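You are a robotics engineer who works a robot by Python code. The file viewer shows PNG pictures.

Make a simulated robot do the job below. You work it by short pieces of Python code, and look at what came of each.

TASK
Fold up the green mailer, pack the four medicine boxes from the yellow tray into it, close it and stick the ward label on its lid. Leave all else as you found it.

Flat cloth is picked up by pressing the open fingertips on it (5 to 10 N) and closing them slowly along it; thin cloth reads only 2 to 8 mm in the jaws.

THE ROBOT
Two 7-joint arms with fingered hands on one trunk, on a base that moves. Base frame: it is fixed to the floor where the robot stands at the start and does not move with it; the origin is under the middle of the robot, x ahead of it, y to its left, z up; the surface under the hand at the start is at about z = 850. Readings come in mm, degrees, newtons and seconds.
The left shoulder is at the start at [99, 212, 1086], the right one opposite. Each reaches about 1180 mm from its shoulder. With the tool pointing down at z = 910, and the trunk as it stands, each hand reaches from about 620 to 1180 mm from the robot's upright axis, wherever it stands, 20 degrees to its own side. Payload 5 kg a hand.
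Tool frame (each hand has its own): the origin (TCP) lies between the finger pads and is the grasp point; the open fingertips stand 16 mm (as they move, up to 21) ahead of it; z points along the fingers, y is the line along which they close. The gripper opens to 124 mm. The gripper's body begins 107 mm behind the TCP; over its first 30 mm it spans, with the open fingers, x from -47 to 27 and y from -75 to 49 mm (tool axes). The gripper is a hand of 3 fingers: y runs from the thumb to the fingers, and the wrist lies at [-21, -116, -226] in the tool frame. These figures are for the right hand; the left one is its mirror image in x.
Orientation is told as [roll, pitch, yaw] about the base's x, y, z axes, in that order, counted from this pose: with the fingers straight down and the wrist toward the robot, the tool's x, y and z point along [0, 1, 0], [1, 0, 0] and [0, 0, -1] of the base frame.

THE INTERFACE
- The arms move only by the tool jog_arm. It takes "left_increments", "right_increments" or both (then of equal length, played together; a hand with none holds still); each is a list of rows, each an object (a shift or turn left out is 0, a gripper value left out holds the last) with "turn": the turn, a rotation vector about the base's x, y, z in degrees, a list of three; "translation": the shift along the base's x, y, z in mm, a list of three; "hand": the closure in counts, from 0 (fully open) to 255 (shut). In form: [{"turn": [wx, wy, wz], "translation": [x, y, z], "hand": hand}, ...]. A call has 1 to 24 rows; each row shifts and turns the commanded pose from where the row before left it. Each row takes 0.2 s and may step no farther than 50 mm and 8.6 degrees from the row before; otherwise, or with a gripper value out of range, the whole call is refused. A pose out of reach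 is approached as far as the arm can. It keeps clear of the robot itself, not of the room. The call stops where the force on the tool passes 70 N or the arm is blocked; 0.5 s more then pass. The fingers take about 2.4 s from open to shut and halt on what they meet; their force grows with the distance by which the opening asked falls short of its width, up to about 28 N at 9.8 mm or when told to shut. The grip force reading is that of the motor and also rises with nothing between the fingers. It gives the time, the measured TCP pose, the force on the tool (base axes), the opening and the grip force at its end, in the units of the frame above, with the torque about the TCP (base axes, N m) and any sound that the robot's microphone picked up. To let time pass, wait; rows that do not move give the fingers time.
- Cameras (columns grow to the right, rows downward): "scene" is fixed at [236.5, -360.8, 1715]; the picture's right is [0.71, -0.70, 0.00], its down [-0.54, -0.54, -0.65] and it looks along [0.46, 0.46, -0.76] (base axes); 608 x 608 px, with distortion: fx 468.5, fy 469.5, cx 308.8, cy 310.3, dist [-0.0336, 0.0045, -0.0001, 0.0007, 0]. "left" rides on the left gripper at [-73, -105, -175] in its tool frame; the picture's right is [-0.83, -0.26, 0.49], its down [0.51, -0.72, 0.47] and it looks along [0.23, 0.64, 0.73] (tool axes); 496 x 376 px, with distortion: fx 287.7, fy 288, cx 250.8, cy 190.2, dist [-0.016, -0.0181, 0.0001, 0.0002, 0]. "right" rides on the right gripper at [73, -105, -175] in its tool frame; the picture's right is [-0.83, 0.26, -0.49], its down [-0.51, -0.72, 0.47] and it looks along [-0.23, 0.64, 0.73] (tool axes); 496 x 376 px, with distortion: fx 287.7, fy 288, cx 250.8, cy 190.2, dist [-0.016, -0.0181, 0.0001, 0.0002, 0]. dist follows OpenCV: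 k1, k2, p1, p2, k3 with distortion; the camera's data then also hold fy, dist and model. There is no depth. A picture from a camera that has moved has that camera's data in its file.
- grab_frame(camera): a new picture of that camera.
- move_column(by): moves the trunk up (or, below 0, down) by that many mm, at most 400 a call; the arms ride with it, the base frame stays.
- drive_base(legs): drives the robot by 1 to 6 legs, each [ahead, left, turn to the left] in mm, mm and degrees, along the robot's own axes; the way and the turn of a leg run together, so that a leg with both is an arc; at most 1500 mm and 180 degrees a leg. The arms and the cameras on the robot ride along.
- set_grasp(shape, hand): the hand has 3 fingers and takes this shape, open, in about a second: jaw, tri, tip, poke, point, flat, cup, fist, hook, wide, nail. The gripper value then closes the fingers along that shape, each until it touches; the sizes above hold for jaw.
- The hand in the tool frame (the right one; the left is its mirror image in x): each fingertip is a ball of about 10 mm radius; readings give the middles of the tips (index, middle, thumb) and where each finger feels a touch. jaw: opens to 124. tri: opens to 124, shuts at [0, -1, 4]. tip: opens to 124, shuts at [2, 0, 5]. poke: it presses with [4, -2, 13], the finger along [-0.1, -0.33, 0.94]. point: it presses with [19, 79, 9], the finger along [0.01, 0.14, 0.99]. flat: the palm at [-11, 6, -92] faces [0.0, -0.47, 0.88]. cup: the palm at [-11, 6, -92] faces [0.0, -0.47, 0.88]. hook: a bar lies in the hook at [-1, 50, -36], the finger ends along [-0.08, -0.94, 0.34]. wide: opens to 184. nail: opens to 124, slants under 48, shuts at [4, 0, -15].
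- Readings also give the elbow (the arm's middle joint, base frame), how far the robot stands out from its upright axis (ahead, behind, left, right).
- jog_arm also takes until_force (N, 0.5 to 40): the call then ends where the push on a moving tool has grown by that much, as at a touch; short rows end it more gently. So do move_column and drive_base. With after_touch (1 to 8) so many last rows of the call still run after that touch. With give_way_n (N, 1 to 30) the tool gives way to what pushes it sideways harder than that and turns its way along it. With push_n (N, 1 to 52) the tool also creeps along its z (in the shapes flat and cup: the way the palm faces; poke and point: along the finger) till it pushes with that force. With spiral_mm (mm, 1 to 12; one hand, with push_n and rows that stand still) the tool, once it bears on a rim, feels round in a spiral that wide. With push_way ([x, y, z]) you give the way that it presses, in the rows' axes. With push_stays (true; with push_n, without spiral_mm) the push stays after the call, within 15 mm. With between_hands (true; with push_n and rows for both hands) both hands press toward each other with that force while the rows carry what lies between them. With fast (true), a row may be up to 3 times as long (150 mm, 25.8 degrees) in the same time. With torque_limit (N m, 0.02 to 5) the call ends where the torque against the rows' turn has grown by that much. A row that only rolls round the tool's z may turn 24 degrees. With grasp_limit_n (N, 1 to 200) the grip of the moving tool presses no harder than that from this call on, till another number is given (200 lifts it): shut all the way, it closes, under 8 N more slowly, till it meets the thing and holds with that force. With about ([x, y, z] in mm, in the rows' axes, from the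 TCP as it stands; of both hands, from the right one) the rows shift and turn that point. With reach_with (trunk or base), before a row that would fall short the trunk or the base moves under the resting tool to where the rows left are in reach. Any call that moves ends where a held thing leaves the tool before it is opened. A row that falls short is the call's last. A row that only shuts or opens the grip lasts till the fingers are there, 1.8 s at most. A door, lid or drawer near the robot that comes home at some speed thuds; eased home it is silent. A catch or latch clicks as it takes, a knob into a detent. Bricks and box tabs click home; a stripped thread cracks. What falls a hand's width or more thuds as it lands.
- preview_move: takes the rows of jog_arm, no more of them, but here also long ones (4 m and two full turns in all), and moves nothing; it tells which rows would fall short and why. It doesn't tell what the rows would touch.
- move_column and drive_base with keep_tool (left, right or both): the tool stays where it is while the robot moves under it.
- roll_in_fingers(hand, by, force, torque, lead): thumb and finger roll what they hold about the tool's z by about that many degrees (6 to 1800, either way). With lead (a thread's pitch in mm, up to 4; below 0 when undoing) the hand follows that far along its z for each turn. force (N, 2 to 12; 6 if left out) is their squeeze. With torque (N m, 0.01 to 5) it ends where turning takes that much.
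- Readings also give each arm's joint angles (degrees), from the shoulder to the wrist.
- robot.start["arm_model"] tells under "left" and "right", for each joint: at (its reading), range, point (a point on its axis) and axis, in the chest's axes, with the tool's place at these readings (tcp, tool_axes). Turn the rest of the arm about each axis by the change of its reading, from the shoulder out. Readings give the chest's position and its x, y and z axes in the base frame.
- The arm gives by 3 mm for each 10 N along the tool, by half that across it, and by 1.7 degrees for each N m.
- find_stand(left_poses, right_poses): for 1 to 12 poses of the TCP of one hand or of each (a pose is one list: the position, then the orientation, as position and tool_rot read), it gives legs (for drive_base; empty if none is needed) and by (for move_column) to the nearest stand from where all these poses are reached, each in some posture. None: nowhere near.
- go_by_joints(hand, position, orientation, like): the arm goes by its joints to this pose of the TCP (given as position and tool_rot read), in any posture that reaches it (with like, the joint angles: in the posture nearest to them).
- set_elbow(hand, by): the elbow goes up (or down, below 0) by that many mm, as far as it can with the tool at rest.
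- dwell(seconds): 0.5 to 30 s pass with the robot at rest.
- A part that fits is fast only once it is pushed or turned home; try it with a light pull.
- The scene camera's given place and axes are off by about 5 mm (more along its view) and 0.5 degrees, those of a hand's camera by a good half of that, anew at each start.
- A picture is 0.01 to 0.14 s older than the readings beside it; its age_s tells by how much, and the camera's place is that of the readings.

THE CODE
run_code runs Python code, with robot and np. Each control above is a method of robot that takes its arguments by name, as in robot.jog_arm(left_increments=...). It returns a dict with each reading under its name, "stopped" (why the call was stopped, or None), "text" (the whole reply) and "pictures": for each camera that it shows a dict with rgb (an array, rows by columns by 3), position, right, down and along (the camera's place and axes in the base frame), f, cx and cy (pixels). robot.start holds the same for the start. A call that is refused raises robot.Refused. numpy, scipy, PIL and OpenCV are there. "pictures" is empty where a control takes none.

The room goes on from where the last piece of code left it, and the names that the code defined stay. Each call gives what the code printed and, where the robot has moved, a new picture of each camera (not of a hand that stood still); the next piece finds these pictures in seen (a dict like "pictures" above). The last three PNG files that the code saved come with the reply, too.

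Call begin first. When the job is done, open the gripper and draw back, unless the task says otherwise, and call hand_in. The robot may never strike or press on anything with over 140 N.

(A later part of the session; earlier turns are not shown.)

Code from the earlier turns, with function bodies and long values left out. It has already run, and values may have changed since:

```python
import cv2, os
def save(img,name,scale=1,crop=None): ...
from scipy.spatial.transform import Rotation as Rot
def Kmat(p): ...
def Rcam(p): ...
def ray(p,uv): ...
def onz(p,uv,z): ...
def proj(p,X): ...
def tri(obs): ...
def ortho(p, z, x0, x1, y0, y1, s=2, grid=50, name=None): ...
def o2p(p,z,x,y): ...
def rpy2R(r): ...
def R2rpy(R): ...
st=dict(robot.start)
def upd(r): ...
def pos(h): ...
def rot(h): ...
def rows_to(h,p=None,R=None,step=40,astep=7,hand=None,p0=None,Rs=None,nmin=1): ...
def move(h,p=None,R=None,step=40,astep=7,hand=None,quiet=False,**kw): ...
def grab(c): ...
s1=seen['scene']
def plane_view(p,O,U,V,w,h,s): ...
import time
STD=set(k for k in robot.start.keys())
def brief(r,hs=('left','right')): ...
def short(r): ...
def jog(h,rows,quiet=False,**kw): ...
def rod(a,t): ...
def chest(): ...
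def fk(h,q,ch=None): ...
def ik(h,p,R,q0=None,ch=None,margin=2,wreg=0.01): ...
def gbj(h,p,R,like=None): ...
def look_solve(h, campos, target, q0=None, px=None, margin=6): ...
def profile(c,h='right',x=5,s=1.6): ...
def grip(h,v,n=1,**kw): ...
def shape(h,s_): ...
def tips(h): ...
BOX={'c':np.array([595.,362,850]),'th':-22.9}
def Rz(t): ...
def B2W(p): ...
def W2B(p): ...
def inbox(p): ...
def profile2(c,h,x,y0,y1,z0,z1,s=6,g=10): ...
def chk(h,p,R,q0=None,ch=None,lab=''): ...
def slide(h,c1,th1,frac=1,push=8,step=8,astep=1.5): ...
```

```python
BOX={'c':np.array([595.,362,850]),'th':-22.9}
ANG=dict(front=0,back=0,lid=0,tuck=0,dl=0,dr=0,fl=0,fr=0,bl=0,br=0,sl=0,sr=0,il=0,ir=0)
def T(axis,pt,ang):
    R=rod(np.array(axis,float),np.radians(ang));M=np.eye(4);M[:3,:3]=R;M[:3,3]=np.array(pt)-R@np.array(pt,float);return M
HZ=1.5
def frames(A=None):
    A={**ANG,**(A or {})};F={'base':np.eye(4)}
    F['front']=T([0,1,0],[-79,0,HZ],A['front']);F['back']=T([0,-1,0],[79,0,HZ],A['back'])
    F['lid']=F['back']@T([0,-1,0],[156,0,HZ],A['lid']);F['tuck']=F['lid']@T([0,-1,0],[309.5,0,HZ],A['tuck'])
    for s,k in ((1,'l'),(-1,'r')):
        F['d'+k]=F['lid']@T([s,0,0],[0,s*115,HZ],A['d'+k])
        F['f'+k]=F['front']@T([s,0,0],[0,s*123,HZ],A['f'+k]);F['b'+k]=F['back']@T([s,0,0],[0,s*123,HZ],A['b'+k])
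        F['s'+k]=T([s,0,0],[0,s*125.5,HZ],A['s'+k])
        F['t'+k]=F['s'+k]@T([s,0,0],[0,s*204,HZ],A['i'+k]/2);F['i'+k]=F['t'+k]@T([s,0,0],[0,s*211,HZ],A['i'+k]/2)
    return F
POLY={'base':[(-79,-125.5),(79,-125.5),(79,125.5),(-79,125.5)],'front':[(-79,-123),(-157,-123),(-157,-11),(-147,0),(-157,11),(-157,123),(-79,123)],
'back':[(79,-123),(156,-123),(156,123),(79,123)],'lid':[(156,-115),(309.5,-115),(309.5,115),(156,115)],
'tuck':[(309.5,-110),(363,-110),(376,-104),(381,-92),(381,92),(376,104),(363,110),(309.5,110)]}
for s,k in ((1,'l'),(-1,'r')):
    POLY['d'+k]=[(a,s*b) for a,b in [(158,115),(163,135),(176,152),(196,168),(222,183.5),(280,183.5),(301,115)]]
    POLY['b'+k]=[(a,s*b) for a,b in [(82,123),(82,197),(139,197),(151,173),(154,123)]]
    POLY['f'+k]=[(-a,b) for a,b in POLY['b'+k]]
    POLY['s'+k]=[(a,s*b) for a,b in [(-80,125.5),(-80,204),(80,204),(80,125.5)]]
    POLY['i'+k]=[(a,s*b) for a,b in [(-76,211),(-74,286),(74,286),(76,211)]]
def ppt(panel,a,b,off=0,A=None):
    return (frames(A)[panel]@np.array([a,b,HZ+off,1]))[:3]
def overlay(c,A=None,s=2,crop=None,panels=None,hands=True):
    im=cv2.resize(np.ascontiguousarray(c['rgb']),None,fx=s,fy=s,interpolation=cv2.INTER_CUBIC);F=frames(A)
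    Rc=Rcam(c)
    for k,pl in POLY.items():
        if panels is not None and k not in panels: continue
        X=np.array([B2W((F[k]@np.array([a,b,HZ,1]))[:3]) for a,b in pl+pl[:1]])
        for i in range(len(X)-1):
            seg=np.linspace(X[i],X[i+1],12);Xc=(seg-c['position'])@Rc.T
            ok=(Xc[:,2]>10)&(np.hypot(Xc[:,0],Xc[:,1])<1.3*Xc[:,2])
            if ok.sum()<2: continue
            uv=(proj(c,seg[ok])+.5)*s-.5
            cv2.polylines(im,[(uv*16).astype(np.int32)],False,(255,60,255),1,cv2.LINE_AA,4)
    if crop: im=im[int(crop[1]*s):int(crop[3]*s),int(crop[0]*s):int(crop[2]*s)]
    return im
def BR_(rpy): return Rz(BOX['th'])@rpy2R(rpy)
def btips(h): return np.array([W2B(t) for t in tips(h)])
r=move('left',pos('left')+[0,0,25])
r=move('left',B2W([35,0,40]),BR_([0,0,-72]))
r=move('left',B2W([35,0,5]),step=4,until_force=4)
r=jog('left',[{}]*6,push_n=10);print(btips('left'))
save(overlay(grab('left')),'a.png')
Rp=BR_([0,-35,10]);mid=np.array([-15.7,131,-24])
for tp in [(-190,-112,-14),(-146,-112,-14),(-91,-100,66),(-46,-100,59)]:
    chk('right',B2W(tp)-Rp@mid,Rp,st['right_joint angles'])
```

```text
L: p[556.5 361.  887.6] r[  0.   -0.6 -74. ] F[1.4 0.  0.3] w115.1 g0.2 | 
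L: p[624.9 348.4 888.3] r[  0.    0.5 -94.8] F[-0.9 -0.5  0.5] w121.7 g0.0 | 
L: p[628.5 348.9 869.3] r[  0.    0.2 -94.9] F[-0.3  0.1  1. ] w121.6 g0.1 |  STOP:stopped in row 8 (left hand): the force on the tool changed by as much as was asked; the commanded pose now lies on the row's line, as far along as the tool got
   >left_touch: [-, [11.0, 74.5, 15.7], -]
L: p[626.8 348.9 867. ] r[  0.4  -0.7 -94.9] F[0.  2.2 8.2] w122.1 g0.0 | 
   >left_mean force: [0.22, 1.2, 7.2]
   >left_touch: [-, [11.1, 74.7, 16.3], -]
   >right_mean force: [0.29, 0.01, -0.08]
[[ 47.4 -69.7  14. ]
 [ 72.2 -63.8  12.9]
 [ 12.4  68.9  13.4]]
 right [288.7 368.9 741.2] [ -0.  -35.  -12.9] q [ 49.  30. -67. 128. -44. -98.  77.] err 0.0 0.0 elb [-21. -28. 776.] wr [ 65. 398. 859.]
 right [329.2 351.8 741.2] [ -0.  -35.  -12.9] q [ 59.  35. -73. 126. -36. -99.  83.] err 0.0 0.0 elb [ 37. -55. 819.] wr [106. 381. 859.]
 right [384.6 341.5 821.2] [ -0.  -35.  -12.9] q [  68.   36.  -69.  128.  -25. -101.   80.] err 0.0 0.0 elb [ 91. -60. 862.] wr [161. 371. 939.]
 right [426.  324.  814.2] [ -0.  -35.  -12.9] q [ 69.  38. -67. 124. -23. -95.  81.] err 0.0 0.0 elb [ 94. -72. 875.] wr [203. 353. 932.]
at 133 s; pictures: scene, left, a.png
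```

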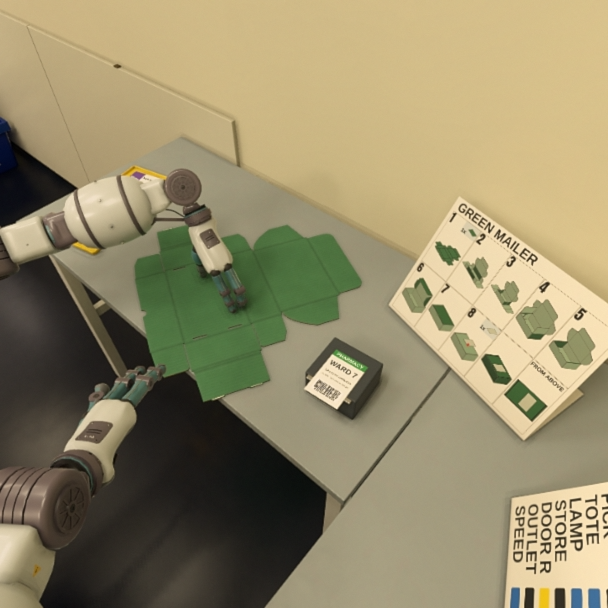

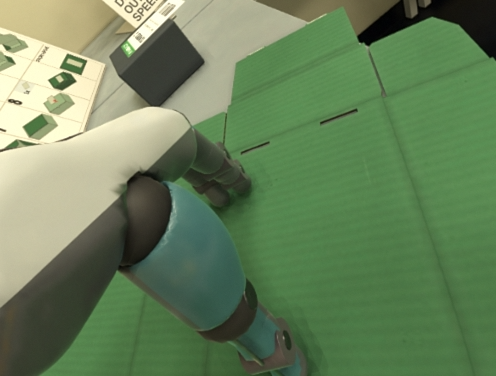

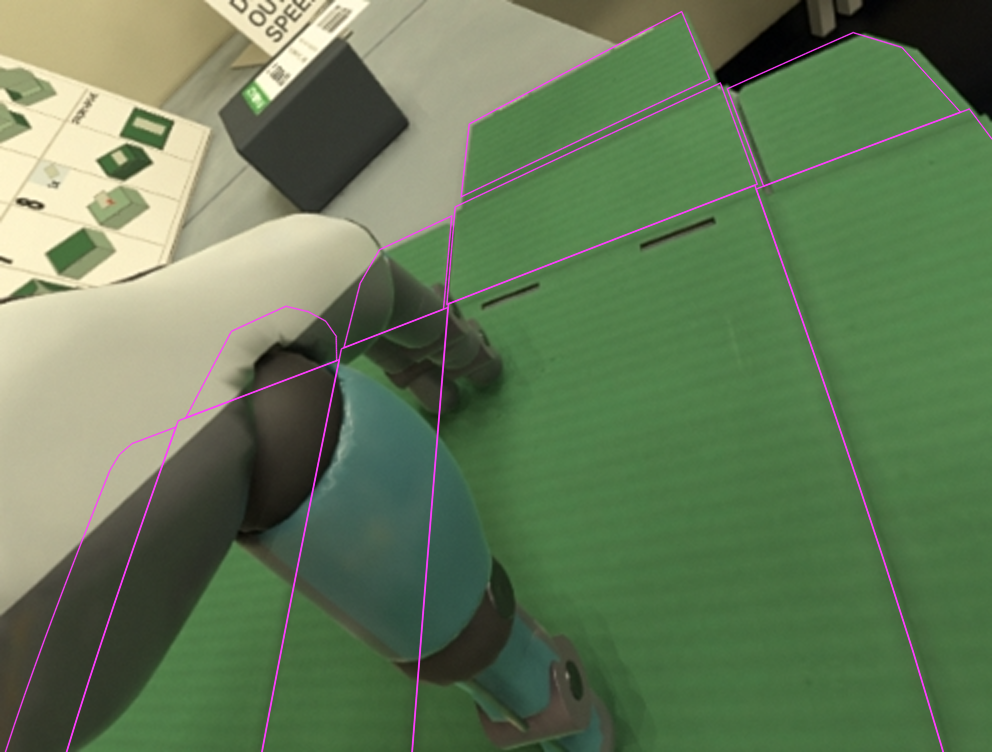

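```python
BOX['c']=B2W([-1.5,0,0])
Rp=BR_([0,-27,32])
for tp in [(-200,-155,60),(-200,-155,-18),(-147,-121,-18),(-91,-100,66),(-46,-100,59)]:
    chk('right',B2W(tp)-Rp@mid,Rp,st['right_joint angles'])
p1=B2W((-215,-165,80))-Rp@mid
rows=rows_to('right',p1,Rp)+rows_to('right',p1+[0,0,-98],Rp,p0=p1,Rs=Rp)
print(robot.preview_move(right_increments=rows)['text'])
for uv in [(347,30),(349,35),(365,43),(340,8)]: print(W2B(onz(seen['left'],uv,850)))
```

```text
right [242.1 296.4 829.1] [  0.  -27.    9.1] q [ 35.  44. -51. 140. -40. -71.  69.] err 55.4 12.4 elb [-111. -137.  820.] wr [ 47. 271. 891.]
 right [242.1 296.4 751.1] [  0.  -27.    9.1] q [ 39.  51. -56. 140. -29. -71.  73.] err 13.1 1.9 elb [ -91. -176.  862.] wr [ 45. 245. 882.]
 right [304.1 307.1 751.1] [  0.  -27.    9.1] q [ 48.  50. -57. 136. -19. -71.  71.] err 0.0 0.0 elb [ -41. -164.  868.] wr [105. 253. 899.]
 right [363.9 304.6 835.1] [  0.  -27.    9.1] q [ 62.  51. -56. 137.  -4. -75.  68.] err 0.0 0.0 elb [  28. -164.  910.] wr [164. 251. 983.]
 right [405.4 287.1 828.1] [  0.  -27.    9.1] q [ 62.  51. -54. 131.  -1. -70.  67.] err 0.0 0.0 elb [  29. -169.  917.] wr [206. 234. 976.]
right hand would fall short: row 1, 2, 3, 4, 5, 6, 7 (row 1: joint 4 at its end (1 is at the shoulder); short by 6.0 mm and 1.0 degrees; another posture of the arm reaches the last pose; with reach_with the robot looks for a place from which the rows are in reach)
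right fingertips at the last pose, as now bent (base frame): [[312.0, 324.0, 830.0], [331.0, 296.0, 831.0], [252.0, 350.0, 833.0]]
[ -70.7 -234.6    0. ]
[ -71.  -224.3    0. ]
[ -82.4 -199.3    0. ]
[ -71.2 -283.6    0. ]
at 133 s; pictures: scene
```

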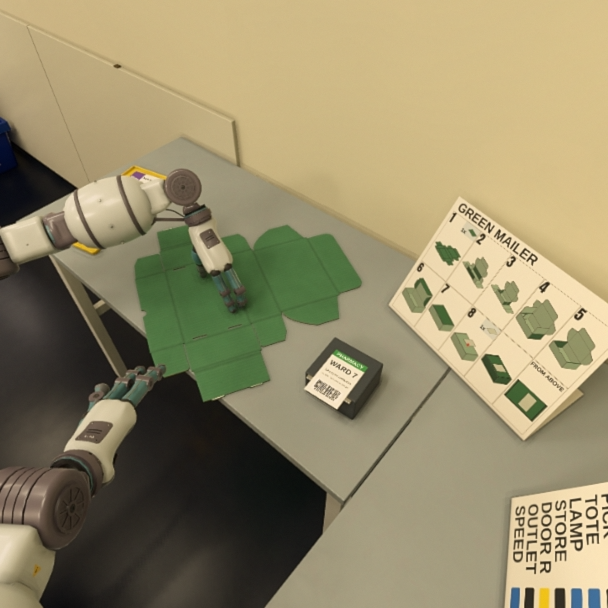

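```python
def chest_at(x,y,hd,col=100):
    px=84-19*col/100;pz=1097+93*col/100;pit=36.2-4.9*col/100
    return np.array([x,y,0])+Rz(hd)@np.array([px,0,pz]),Rz(hd)@Rot.from_euler('y',pit,degrees=True).as_matrix()
print(chest_at(*st['robot x, y, heading']),chest())
for stand in [(-390,420,0,100),(-380,480,-5,100),(-390,450,0,40)]:
    ch=chest_at(*stand);print(stand)
    for yw in (-72,-40): chk('left',B2W([50,0,17]),BR_([0,0,yw]),ch=ch)
    for tp in [(-200,-155,60),(-200,-155,-18),(-46,-100,59)]:
        chk('right',B2W(tp)-Rp@mid,Rp,[60,50,-55,130,0,-70,60],ch=ch)
```

```text
(array([-217.1,  383.8, 1190. ]), array([[ 0.9, -0.1,  0.5],
       [ 0.1,  1. ,  0. ],
       [-0.5,  0. ,  0.9]])) (array([-219.4,  380.1, 1190.8]), array([[ 0.9, -0.1,  0.5],
       [ 0.1,  1. ,  0. ],
       [-0.5, -0. ,  0.9]]))
(-390, 420, 0, 100)
 left [639.7 343.1 867. ] [  0.    0.  -94.9] q [114.  -6. -65.   9. 100. -70. -86.] err 24.3 11.6 elb [ 162.  546. 1134.] wr [ 596.  467. 1093.]
 left [639.7 343.1 867. ] [  0.    0.  -62.9] q [113.  -8. -50.   9.  78. -63. -56.] err 4.0 1.9 elb [ 161.  541. 1133.] wr [ 594.  457. 1091.]
 right [242.1 296.4 829.1] [  0.  -27.    9.1] q [ 58.  52. -52. 137.  -2. -69.  64.] err 0.0 0.0 elb [-146. -152.  907.] wr [ 42. 243. 977.]
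 right [242.1 296.4 751.1] [  0.  -27.    9.1] q [ 52.  51. -55. 131. -11. -62.  68.] err 0.0 0.0 elb [-172. -144.  884.] wr [ 42. 243. 899.]
 right [405.4 287.1 828.1] [  0.  -27.    9.1] q [ 70.  45. -52. 115.   8. -58.  57.] err 0.0 0.0 elb [ -68. -109.  911.] wr [206. 234. 976.]
(-380, 480, -5, 100)
 left [639.7 343.1 867. ] [  0.    0.  -94.9] q [113.  -5. -55.   9.  89. -72. -83.] err 18.8 9.0 elb [ 185.  572. 1134.] wr [ 613.  468. 1093.]
 left [639.7 343.1 867. ] [  0.    0.  -62.9] q [109.  -2. -47.  20.  71. -65. -47.] err 0.1 0.0 elb [ 186.  597. 1103.] wr [ 606.  456. 1093.]
 right [242.1 296.4 829.1] [  0.  -27.    9.1] q [ 59.  55. -52. 136.   2. -62.  62.] err 0.0 0.0 elb [-195. -128.  928.] wr [ 42. 243. 977.]
 right [242.1 296.4 751.1] [  0.  -27.    9.1] q [ 53.  54. -55. 130.  -8. -55.  66.] err 0.0 0.0 elb [-217. -117.  902.] wr [ 42. 243. 899.]
 right [405.4 287.1 828.1] [  0.  -27.    9.1] q [ 71.  46. -53. 114.  12. -53.  53.] err 0.0 0.0 elb [-102.  -80.  921.] wr [206. 234. 976.]
(-390, 450, 0, 40)
 left [639.7 343.1 867. ] [  0.    0.  -94.9] q [120.  -8. -60.   9.  95. -73. -82.] err 21.4 10.4 elb [ 172.  562. 1106.] wr [ 605.  469. 1091.]
 left [639.7 343.1 867. ] [  0.    0.  -62.9] q [119.  -9. -47.  10.  74. -66. -52.] err 1.3 0.6 elb [ 171.  557. 1105.] wr [ 602.  457. 1092.]
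 right [242.1 296.4 829.1] [  0.  -27.    9.1] q [ 66.  59. -50. 140.   9. -68.  64.] err 11.4 2.0 elb [-132. -156.  905.] wr [ 58. 237. 978.]
 right [242.1 296.4 751.1] [  0.  -27.    9.1] q [ 56.  57. -51. 137.  -4. -64.  67.] err 0.0 0.0 elb [-168. -145.  866.] wr [ 42. 243. 899.]
 right [405.4 287.1 828.1] [  0.  -27.    9.1] q [ 74.  49. -48. 120.  15. -61.  54.] err 0.0 0.0 elb [ -64. -105.  883.] wr [206. 234. 976.]
at 133 s; pictures: none, as the robot has not moved
```

```python
r=move('left',pos('left')+[-60,30,120],BR_([0,0,-50]))
r=upd(robot.move_column(by=80));print(r['chest position'],r['chest axes'])
r=upd(robot.drive_base(legs=[[-55,45,-5]]));print(r['robot x, y, heading'],r['chest position']);brief(r)
Rp=BR_([0,-27,38])
for tp in [(-200,-165,100),(-200,-165,-18),(-46,-100,59)]:
    chk('right',B2W(tp)-Rp@mid,Rp,[60,50,-55,130,0,-70,60])
def lean(R,axis_box,deg): return Rot.from_rotvec(Rz(BOX['th'])@np.array(axis_box,float)/np.linalg.norm(axis_box)*deg,degrees=True).as_matrix()@R
Rh=BR_([0,0,-65]);Rh=Rh@Rot.from_euler('y',12,degrees=True).as_matrix();print(Rz(BOX['th']).T@Rh[:,2]*100)
chk('left',B2W([40,0,17]),Rh)
```

```text
L: p[567.7 378.5 982.4] r[ -0.5   0.8 -72.9] F[0.3 0.5 0.1] w121.3 g0.2 | 
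[-233.5, 378.1, 1267.9] [[0.8993, 0.0764, -0.4307], [-0.0846, 0.9964, 0.0001], [0.4292, 0.0363, 0.9025]]
[-339.2, 422.1, -0.1] [-289.2, 416.4, 1266.8]
L: p[ 507.2  347.5 1061.6] r[ -0.4   1.2 -78. ] F[-0.2  0.1 -0.3] w121.4 g0.1 | R: p[ 164.5   57.6 1080.9] r[-0.2 -9.9 30. ] F[-0.8  0.1 -0.1] w119.1 g0.1 | 
 right [238.9 276.  869.1] [ -0.  -27.   15.1] q [ 48.  60. -56. 138.  -7. -58.  69.] err 0.0 0.0 elb [-151. -195. 1021.] wr [  46.  202. 1017.]
 right [238.9 276.  751.1] [ -0.  -27.   15.1] q [ 40.  55. -58. 127. -21. -49.  75.] err 0.0 0.0 elb [-179. -172.  976.] wr [ 46. 202. 899.]
 right [406.1 276.  828.1] [ -0.  -27.   15.1] q [ 59.  49. -56. 114.   3. -46.  60.] err 0.0 0.0 elb [ -72. -137.  988.] wr [213. 202. 976.]
[ 18.8   8.8 -97.8]
 left [630.5 347.  867. ] [ 12.    0.  -87.9] q [ 94.   2. -49.  33.  76. -67. -75.] err 0.0 0.0 elb [ 184.  613. 1106.] wr [ 600.  462. 1092.]
at 138 s; pictures: scene, right, left
```

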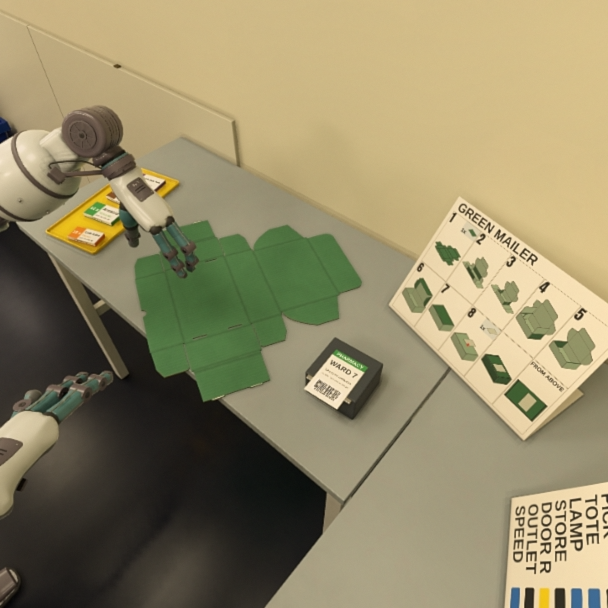

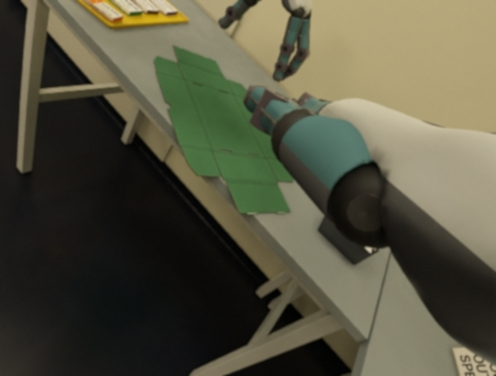

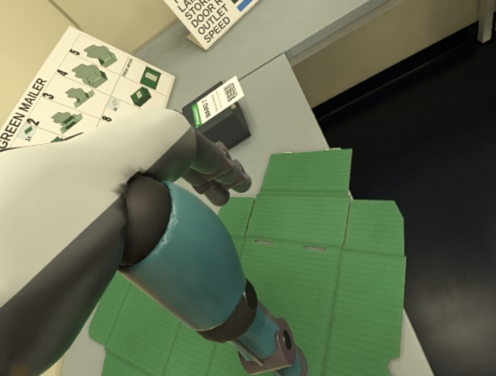

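```python
ortho(inbox(seen['left']),2,-200,100,-320,80,2.5,20,'a.png');
r=move('right',B2W((-205,-175,110))-Rp@mid+[0,-60,0],Rp)
print(st['right_joint angles'],st['right_elbow'])
r=move('left',B2W([42,0,45]),Rh)
r=move('left',B2W([42,0,5]),step=4,until_force=4)
r=jog('left',[{}]*6,push_n=10,push_way=[0,0,-1]);print(btips('left'))
print(btips('right'))
```

```text
R: p[228.9 209.2 878.7] r[  0.1 -27.1  15.2] F[ 0.7  0.1 -0.5] w119.1 g0.1 | 
[49.1, 72.1, -57.5, 138.5, -7.5, -48.9, 76.8] [-186.2, -238.9, 1105.9]
L: p[632.6 345.1 893.6] r[ 11.5  -0.3 -88. ] F[ 0.5  0.8 -0.2] w121.4 g0.1 | 
L: p[631.4 345.7 865.6] r[ 11.7  -0.4 -88. ] F[ 0.3 -0.8  1.9] w121.3 g0.1 |  STOP:stopped in row 10 (left hand): the force on the tool changed by as much as was asked; the commanded pose now lies on the row's line, as far along as the tool got
   >left_touch: [[-10.4, 71.0, 12.0], -, -]
L: p[632.3 342.7 867.3] r[ 11.7  -1.3 -88.1] F[-1.  -2.9 10.3] w119.9 g0.0 | 
   >left_mean force: [-0.45, -1.28, 8.09]
   >left_touch: [[-11.8, 72.0, 13.1], -, [-2.1, -72.6, 11.7]]
   >right_mean force: [0.39, -0.06, -0.31]
[[ 65.9 -66.5  12.3]
 [ 88.2 -61.2  18.6]
 [ 12.9  63.8  13.6]]
[[-213.2 -214.2  109. ]
 [-182.3 -230.5  109.7]
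 [-278.9 -221.1  112.7]]
at 147 s; pictures: scene, right, left, a.png
```

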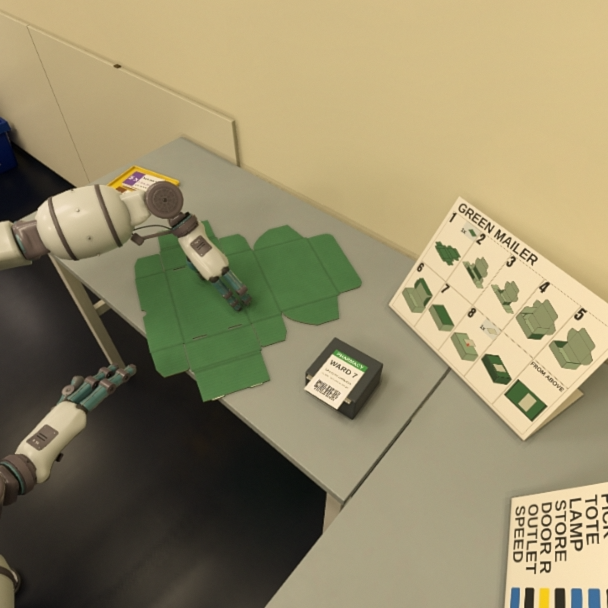

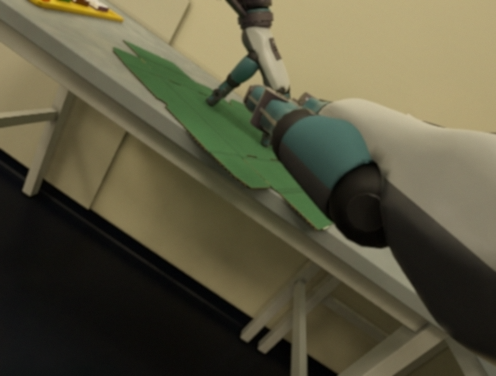

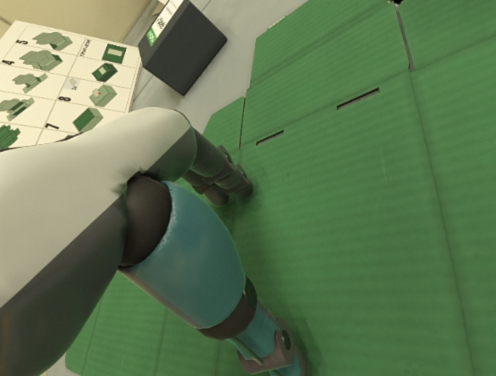

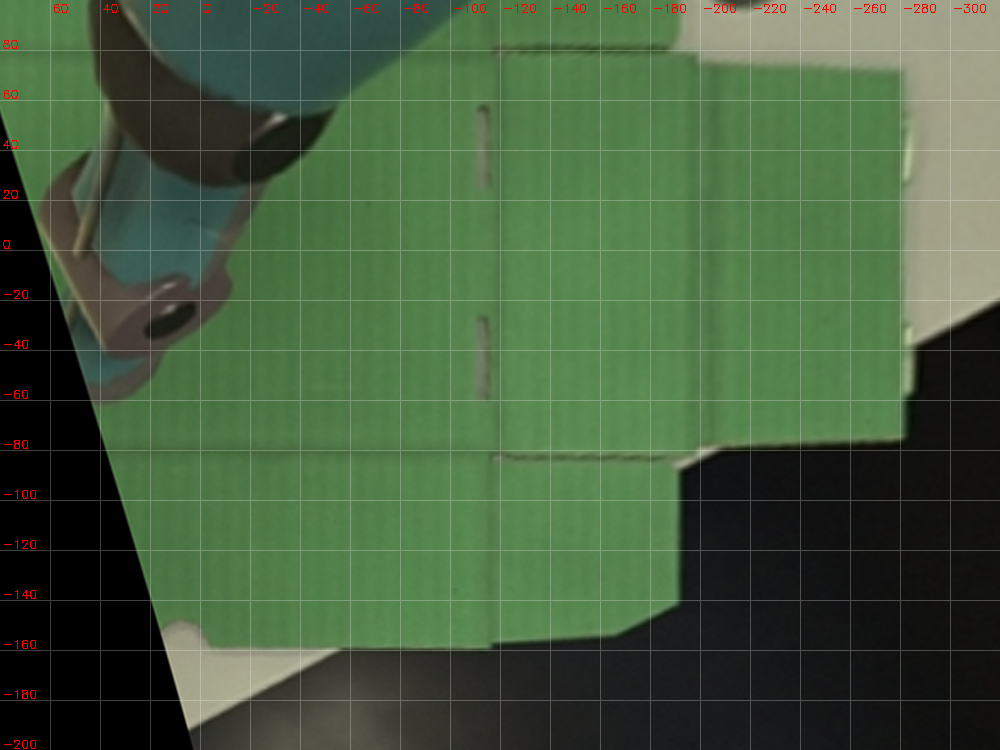

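```python
BOX['c']=B2W([-0.5,6.5,0])
r=jog('left',[{}]*3,push_n=10,push_way=[0,0,-1],push_stays=True,quiet=True)
mid=np.array(st['right_fingertips'][1]);print(mid)
def tipmove(h,tip,pb,R=None,**kw):
    R=rot(h) if R is None else R
    return move(h,B2W(pb)-R@tip,R,**kw)
r=tipmove('right',mid,(-200,-160,60),Rp)
r=tipmove('right',mid,(-200,-160,-20),Rp,step=25)
r=tipmove('right',mid,(-150,-120,-20),Rp,step=8,until_force=4);print(btips('right'))
r=tipmove('right',mid,(-149,-119,8),Rp,step=4,until_force=6);print(btips('right'));brief(r)
```

```text
[-15.7 131.1 -23.9]
R: p[242.1 286.3 829.1] r[  0.  -27.   15.3] F[-0.6 -0.5  1.1] w119.1 g0.1 | 
   >left_still pressing with: 10
   >left_touch: [[-12.8, 72.5, 12.7], -, [-4.9, -77.4, 11.2]]
R: p[244.  286.9 751.5] r[  0.2 -27.1  14.6] F[-0.1 -0.5 -0.3] w119.1 g0.0 | 
   >left_still pressing with: 10
   >left_touch: [[-12.8, 71.0, 14.6], -, [-6.2, -76.1, 11.7]]
R: p[303.  304.8 747.6] r[  0.  -27.1  15.2] F[ 0.3 -0.8 -1.3] w119.1 g0.1 | 
   >left_still pressing with: 10
   >left_touch: [[-12.8, 70.4, 14.0], -, [-5.7, -74.7, 12.1]]
[[-182.6 -103.5  -22.1]
 [-151.8 -119.9  -21.4]
 [-248.4 -110.2  -18.6]]
R: p[306.2 305.  777.4] r[  0.  -26.9  15.3] F[-1.2  0.7 -2.4] w119.1 g0.0 | 
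   >left_still pressing with: 10
   >left_touch: [[-12.4, 70.0, 13.8], -, [-5.6, -74.6, 11.4]]
   >right_touch: [-, [-16.8, 127.1, -32.2], -]
[[-179.6 -101.8    7.4]
 [-150.2 -119.8    1.9]
 [-245.4 -108.6   11.1]]
L: p[631.2 343.9 868.7] r[ 11.7  -0.9 -88. ] F[-0.5 -1.6 11.8] w109.1 g0.1 | R: p[306.2 305.  777.4] r[  0.  -26.9  15.3] F[-1.2  0.7 -2.4] w119.1 g0.0 | 
   >left_still pressing with: 10
   >left_touch: [[-12.4, 70.0, 13.8], -, [-5.6, -74.6, 11.4]]
   >right_touch: [-, [-16.8, 127.1, -32.2], -]
at 156 s; pictures: scene, right, left
```

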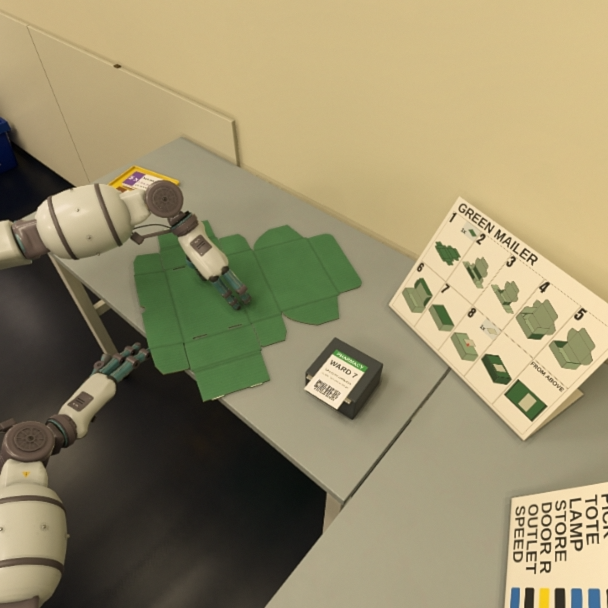

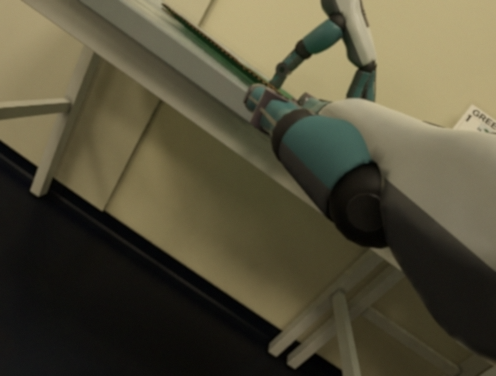

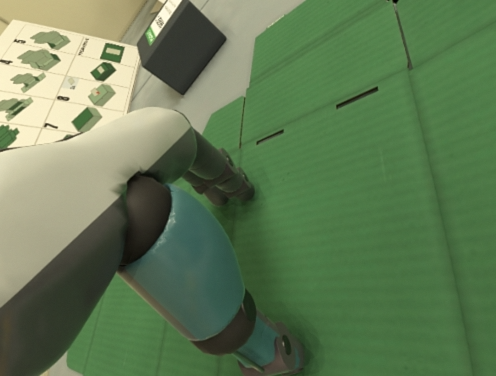

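```python
def brief(r,hs=('left','right')):
    s=''
    for h in hs:
        if h+'_position' in r:
            s+=f"{h[0].upper()}: p{np.array(r[h+'_position'])} r{np.array(r[h+'_tool_rot'])} F{np.array(r[h+'_ft_force'])} w{r[h+'_width']} g{r[h+'_grasp_force']} | "
    if r.get('stopped'): s+=' STOP:'+str(r['stopped'])[:110]
    for ln in r['text'].split('\n'):
        k=ln.split(':')[0]
        if k not in STD and 'joints allow' not in k and not k.startswith('stopped'):
            if k.startswith(('left_','right_')) and not k.startswith(hs): continue
            s+=' >'+ln
    print(s)
def path_rows(h,pts,Rs=None,step=12,astep=6):
    # pts: world TCP points
    rows=[];p0=pos(h);R_=rot(h)
    for i,p in enumerate(pts):
        R1=R_ if Rs is None else Rs[i]
        rows+=rows_to(h,p,R1,step,astep,p0=p0,Rs=R_);p0=np.array(p);R_=R1
    return rows
def tippath(h,tip,pbs,R=None,step=12,**kw):
    R=rot(h) if R is None else R
    Rs=R if isinstance(R,list) else [R]*len(pbs)
    return jog(h,path_rows(h,[B2W(p)-Ri@tip for p,Ri in zip(pbs,Rs)],Rs,step),**kw)
def meanF(h,t=1.0):
    r=upd(robot.dwell(seconds=t));return np.array(r[h+'_mean force'])@Rz(BOX['th'])
def fw(phi,r_=62,b=-100): return ppt('front',-79-r_,b,-12,{'front':phi})
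for phis,b,rr in [([20,30],-112,67),([40,50,60],-100,62),([70,80,90],-100,60)]:
    r=tippath('right',mid,[fw(p,rr,b) for p in phis],Rp,quiet=True)
    F=meanF('right');t=btips('right')
    print(phis[-1],F,t[1],st['left_width'],st['left_ft_force'],r.get('right_touch'))
ANG['front']=85
save(overlay(grab('scene'),s=4,crop=(100,200,340,420)),'a.png')
```

```text
30 [-2.3 -1.1 -3.4] [-143.2 -113.5   23.7] 109.9 [1.3, -1.6, 11.0] [None, [-17.7, 129.3, -38.6], None]
60 [-3.1 -1.3 -4.2] [-119.8 -100.2   49.8] 109.2 [1.7, -1.4, 12.9] [None, [-20.1, 140.6, -22.3], None]
90 [-4.7 -1.7 -3.1] [ -92.9 -100.2   61.9] 109.3 [5.0, -2.4, 9.5] [None, [-20.4, 143.7, -24.7], None]
at 165 s; pictures: scene, right, left, a.png
```

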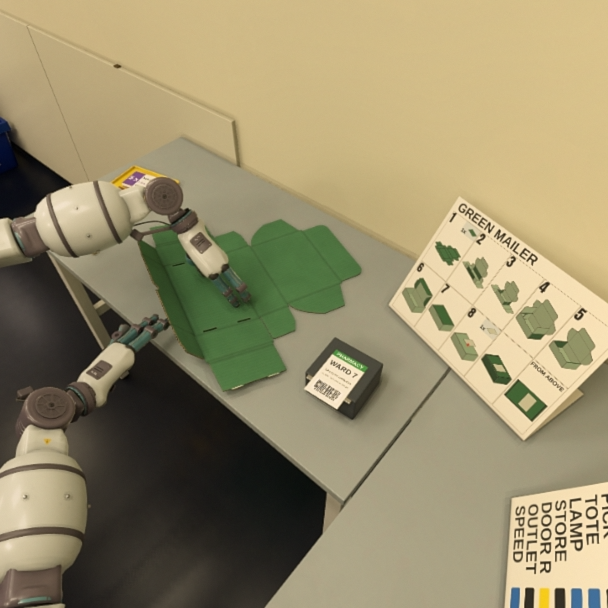

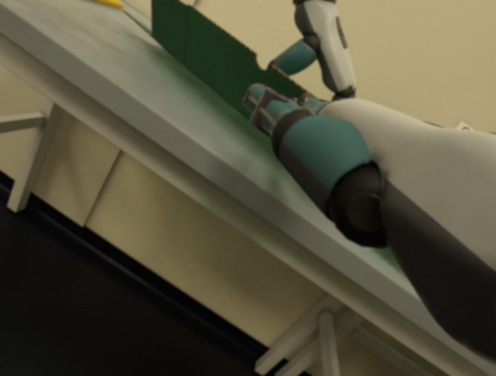

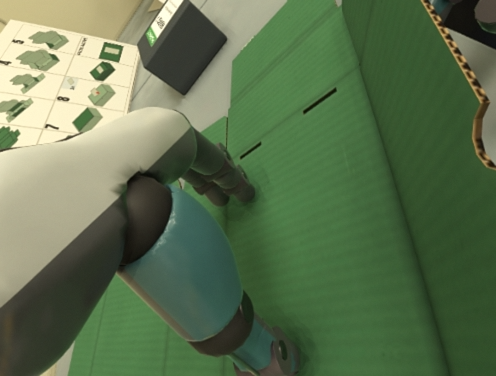

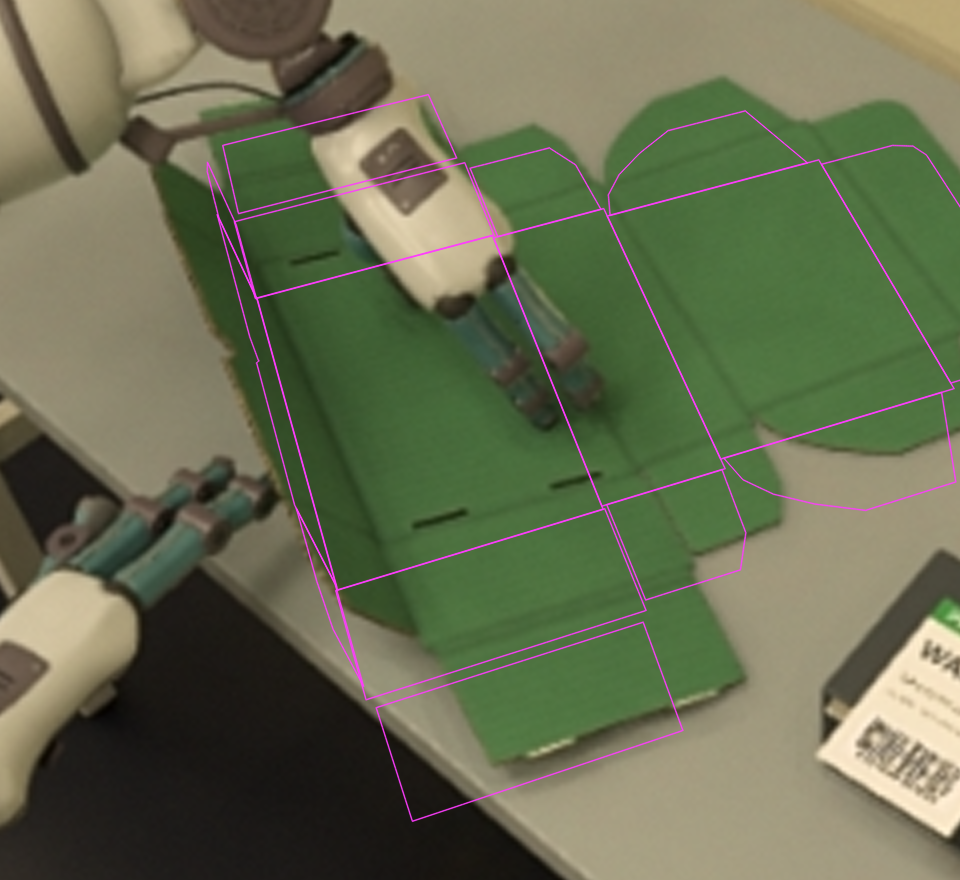

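```python
cl_load=seen['left']
r=tipmove('right',mid,(-190,-140,50),Rp,step=15)
cl_free=grab('left');sc=grab('scene');cr=grab('right')
def greenmap(c):
    im=c['rgb'].astype(np.float32);R_,G_,B_=im[...,0],im[...,1],im[...,2]
    g=(G_-R_)/(G_+12);b=(G_-B_)/(G_+12)
    return np.clip((g-0.03)/0.22,0,1)*np.clip((b-0.12)/0.12,0,1)
save(np.hstack([greenmap(sc)[150:526,20:420]*255,greenmap(cl_free)*255,greenmap(cr)*255]),'a.png')
print(sc['rgb'][300,215],sc['rgb'][200,220],cl_free['rgb'][250,330],cl_free['rgb'][250,200],cr['rgb'][30,190])
```

```text
R: p[262.  301.1 819.6] r[  0.1 -27.3  15.1] F[ 0.1 -0.4  0.1] w119.1 g0.0 | 
[ 71 106  59] [159 153 123] [ 79 123  72] [62 98 86] [170 156 118]
at 169 s; pictures: scene, right, left, a.png
```

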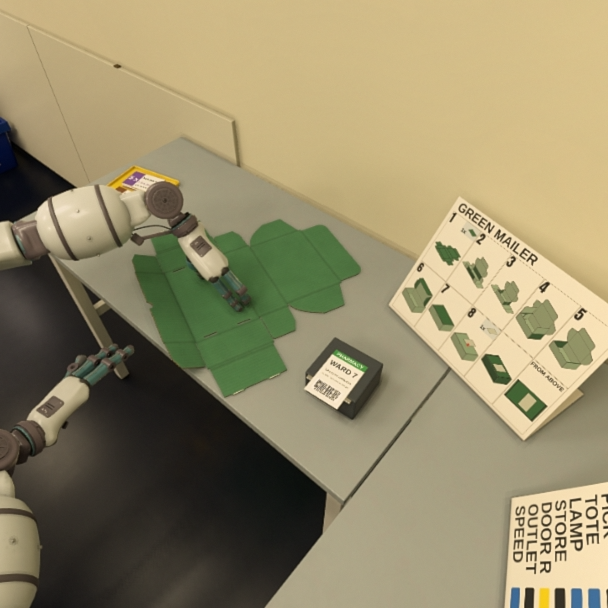

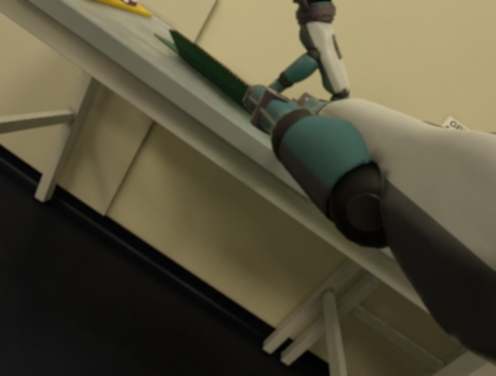

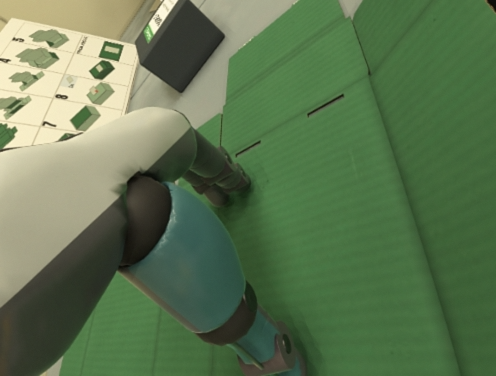

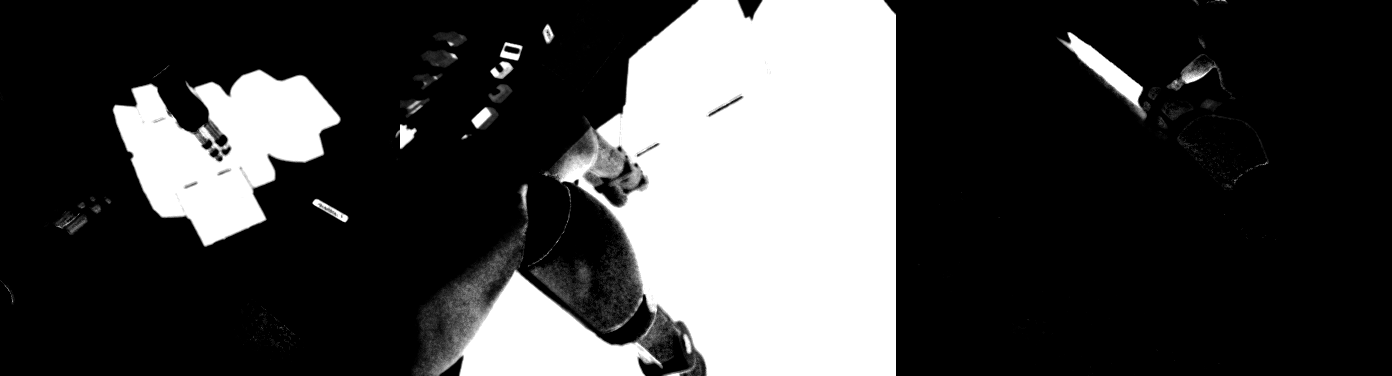

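```python
def fproj(p,X):
    Xc=(X-p['position'])@p['_R'].T;z=np.maximum(Xc[:,2],5);a=Xc[:,0]/z;b=Xc[:,1]/z;r2=np.minimum(a*a+b*b,1.5)
    k1,k2,p1,p2,_=p['dist'];f=1+k1*r2+k2*r2*r2
    return np.stack([p['f']*(a*f+p2*(r2+2*a*a)*(r2<1.5))+p['cx'],p['fy']*(b*f+2*p2*a*b*(r2<1.5))+p['cy']],1),Xc[:,2]
SC={'dp':np.zeros(3),'dw':np.zeros(3)}   # scene camera correction (start frame)
OD={'d':np.zeros(3),'th':0.}             # reading frame = Rz(th)(true-P0)+P0+d
P0=np.array([600.,360,850])
def cal(c):
    q=dict(c)
    if c['rgb'].shape[0]==608 and not c.get('_cal'):
        Rw=Rz(OD['th'])@Rot.from_rotvec(SC['dw'],degrees=True).as_matrix()
        q['position']=Rz(OD['th'])@(np.array(c['position'])+SC['dp']-P0)+P0+OD['d']
        for k in ('right','down','along'): q[k]=Rw@np.array(c[k])
    q['_cal']=True;q['position']=np.array(q['position'],float);q['_R']=Rcam(q);return q
def robot_mask(c,name):
    H,W=c['rgb'].shape[:2];m=np.ones((H,W),np.uint8)
    for h in ('left','right'):
        if h==name:
            pl=np.array([(0,140),(145,100),(200,108),(262,165),(280,250),(318,335),(318,376),(0,376)])
            if st[h+'_shape'] in('flat','hook','point'): pl=np.array([(0,140),(145,90),(255,75),(275,130),(280,250),(200,300),(130,376),(0,376)])
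            if h=='right': pl[:,0]=500-pl[:,0]
            cv2.fillPoly(m,[pl.astype(np.int32)],0);continue
        _,_,J=fk(h,st[h+'_joint angles']);p_,R_=pos(h),rot(h);sx=1 if h=='right' else -1
        Tp=lambda v:p_+R_@np.array(v,float);t=tips(h)
        caps=[(J[1],J[3],80),(J[3],J[4],70),(J[4],J[4]*.35+J[5]*.65,88),(J[4],J[5],60),(J[5],Tp([0,-40,-140]),50),(Tp([0,-60,-125]),Tp([0,30,-105]),42),(Tp([sx*73,-105,-175]),J[5],28),
              (Tp([sx*10,50,-90]),t[0],26),(Tp([-sx*16,50,-90]),t[1],26),(Tp([0,-55,-100]),t[2],26),(Tp([0,50,-90]),Tp([0,65,-45]),30)]
        for A_,B_,rad in caps:
            X=np.linspace(A_,B_,14);uv,z=fproj(c,X)
            for u,zz in zip(uv,z):
                if zz>30 and np.abs(u).max()<3000: cv2.circle(m,(int(u[0]),int(u[1])),int(rad*c['f']/zz)+2,0,-1)
    return m
def shot(name):
    c=cal(grab(name));c['mask']=robot_mask(c,name);c['g']=greenmap(c);return c
DENSE={}
for k,pl in POLY.items():
    pl=np.array(pl+pl[:1],float);DENSE[k]=np.vstack([np.linspace(pl[i],pl[i+1],max(1,int(np.linalg.norm(pl[i+1]-pl[i])/40)),endpoint=False) for i in range(len(pl)-1)])
for s,k in ((1,'l'),(-1,'r')): DENSE['t'+k]=np.array([(-76,s*204),(-76,s*211),(76,s*211),(76,s*204)],float)
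def boxM(B):
    M=np.eye(4);M[:3,:3]=Rz(B['th'])@Rot.from_euler('xy',[B.get('rx',0),B.get('ry',0)],degrees=True).as_matrix();M[:3,3]=B['c'];return M
def render(c,B,A,ss=2):
    H,W=c['rgb'].shape[:2];im=np.zeros((H*ss,W*ss),np.uint8);F=frames(A);M=boxM(B)
    for k,pl in DENSE.items():
        for zz in (0.2,2.8):
            X=(np.c_[pl,np.full(len(pl),zz),np.ones(len(pl))]@(M@F[k]).T)[:,:3];uv,z=fproj(c,X)
            if (z<5).all(): continue
            cv2.fillPoly(im,[np.clip(((uv+.5)*ss-.5)*16,-2e5,2e5).astype(np.int32)],255,cv2.LINE_8,4)
    return cv2.resize(im,(W,H),interpolation=cv2.INTER_AREA).astype(np.float32)/255
def gn(res,x0,steps,sigs=(6,3,1.5),iters=4,prior=None):
    x=np.array(x0,float);steps=np.array(steps,float)
    for sg in sigs:
        for it in range(iters):
            r0=res(x,sg);h=steps*max(1,sg/2)
            J=np.stack([(res(x+np.eye(len(x))[i]*h[i],sg)-res(x-np.eye(len(x))[i]*h[i],sg))/(2*h[i]) for i in range(len(x))],1)
            Hm=J.T@J;g=J.T@r0
            if prior is not None: Hm=Hm+np.diag(prior);g=g+prior*(x-x0)
            dx=-np.linalg.solve(Hm+np.diag(0.02/steps**2),g);k=np.abs(dx/(steps*sg*3)).max();dx/=max(1,k);x+=dx
            if np.abs(dx/steps).max()<.1: break
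    return x,float((res(x,sigs[-1])**2).sum())
def fit(cs,angs=(),pose=('x','y','th'),sigs=(6,3,1.5),setit=True,link={}):
    names=list(pose)+list(angs);cur={'x':BOX['c'][0],'y':BOX['c'][1],'z':BOX['c'][2],'th':BOX['th'],'rx':BOX.get('rx',0),'ry':BOX.get('ry',0),**ANG}
    def un(x):
        d={**cur,**dict(zip(names,x))};return {'c':np.array([d['x'],d['y'],d['z']]),'th':d['th'],'rx':d['rx'],'ry':d['ry']},{k:d[k] for k in ANG}
    def res(x,sg):
        B,A=un(x);out=[]
        for c in cs:
            d=cv2.GaussianBlur((render(c,B,A)-c['g'])*c['mask'],(0,0),sg);k=max(1,int(sg));out.append(d[::k,::k].ravel()*k)
        return np.concatenate(out)
    x,e=gn(res,[cur[n] for n in names],[1 if n in 'xyz' else .3 if n in('th','rx','ry') else 1.2 for n in names],sigs)
    print('fit',{n:round(float(v),1) for n,v in zip(names,x)},round(e,1));B,A=un(x)
    if setit: BOX.update(B);ANG.update(A)
    return B,A
def calib(c,B,A):
    c=dict(c);c['g']=greenmap(c);m=np.zeros((608,608),np.uint8);m[205:420,120:375]=1;m[330:420,300:400]=0
    def res(x,sg):
        SC['dp'],SC['dw']=x[:3],x[3:];q=cal(c)
        return cv2.GaussianBlur((render(q,B,A)-c['g'])*m,(0,0),sg).ravel()
    x,e=gn(res,np.zeros(6),[1,1,1,.05,.05,.05],prior=np.array([.02,.02,.02,2,2,2]));SC['dp'],SC['dw']=x[:3],x[3:];print(x.round(2).tolist(),e)
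t=time.time()
calib(s1,{'c':np.array([595.3,361.7,850]),'th':-22.9},{k:0 for k in ANG})
OD['d']=np.array([2.,6,0])
sc=shot('scene');ANG['front']=30;BOX['th']=-17;BOX['c']=np.array([610.,385,850])
fit([sc],['front']);print(time.time()-t)
cl=shot('left');cr=shot('right')
fit([cl],['front'],setit=False)
save(np.hstack([overlay(sc,s=3,crop=(110,190,380,420))[:690],overlay(cl,s=1.84)[:690]]),'a.png')
```

```text
[-1.3, -18.43, 0.47, 0.07, 0.18, 0.48] 62.749122619628906
fit {'x': 605.7, 'y': 364.6, 'th': -16.3, 'front': 33.5} 1029.4
3.475384473800659
fit {'x': 605.5, 'y': 365.5, 'th': -16.6, 'front': 31.5} 608.0
at 169 s; pictures: a.png
```

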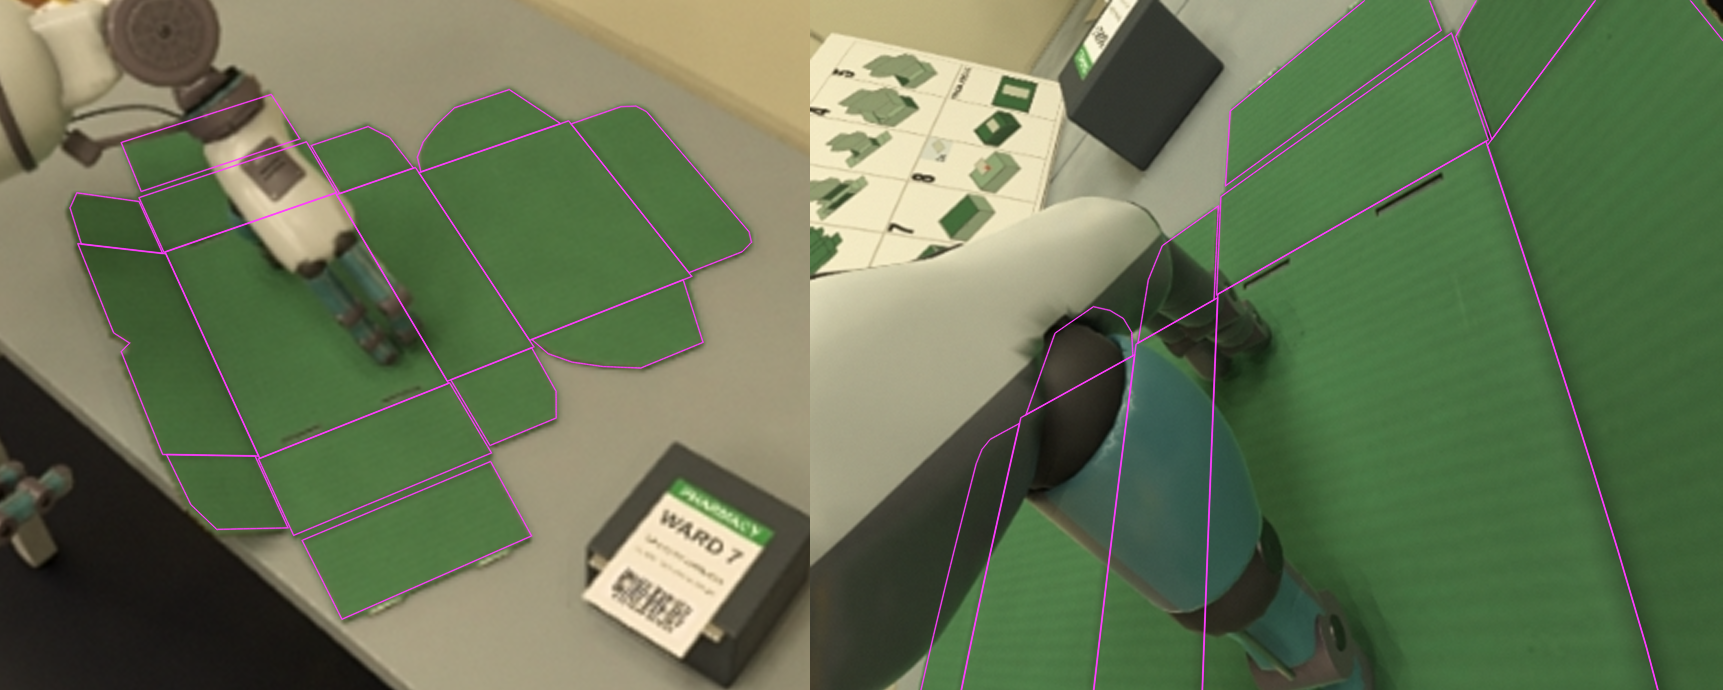

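```python
r=move('right',[300,120,930],[0,-15,20])
r=move('right',[340,-20,1010],[0,-5,20]);print(st['right_joint angles'],st['right_elbow'])
r=move('left',pos('left')+[0,0,22],quiet=True)
Rd=BR_([0,0,-87])
chk('left',B2W([-60,0,29]),Rd,st['left_joint angles'])
r=move('left',B2W([-55,0,40]),Rd)
r=move('left',B2W([-75,0,29]),Rd);print(btips('left'))
r=move('left',B2W([-90,0,29]),Rd,step=4);print(btips('left'),st.get('left_touch'))
sc=shot('scene');fit([sc],['front'],sigs=(3,1.5));
```

```text
R: p[300.4 120.6 930.4] r[ -0.1 -14.6  20.2] F[-1.   0.8  0.1] w119.1 g0.0 | 
R: p[ 338.5  -19.7 1009. ] r[ 0.3 -5.3 20.1] F[-0.6 -0.3  0.1] w119.1 g0.0 | 
[78.9, 82.2, -55.1, 111.9, 78.4, -48.7, 10.6] [-187.4, -264.4, 1221.7]
 left [548.1 381.5 879. ] [   0.     0.  -103.3] q [ 91.   2. -38.  38.  72. -90. -81.] err 0.0 0.0 elb [ 174.  625. 1088.] wr [ 596.  489. 1105.]
L: p[554.5 381.1 891.3] r[   0.1   -0.2 -103.2] F[ 0.4 -0.3  0.6] w118.3 g0.1 | 
L: p[533.4 385.4 877.7] r[   0.     0.6 -103.3] F[ 0.1 -0.6 -0.1] w118.3 g0.0 | 
[[-79.6 -72.1  23.2]
 [-55.3 -69.9  22.4]
 [-78.6  71.   26.3]]
L: p[518.6 389.7 878.8] r[   0.1   -0.2 -103.3] F[-0.3  0.6  0.3] w118.3 g0.1 | 
[[-95.  -72.2  25.2]
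 [-70.7 -70.   24.5]
 [-94.   71.   26.5]] [[-10.0, 69.7, 11.1], None, [-4.5, -77.1, 11.3]]
fit {'x': 605.2, 'y': 365.5, 'th': -16.4, 'front': 34.5} 1022.6
at 178 s; pictures: scene, right, left
```

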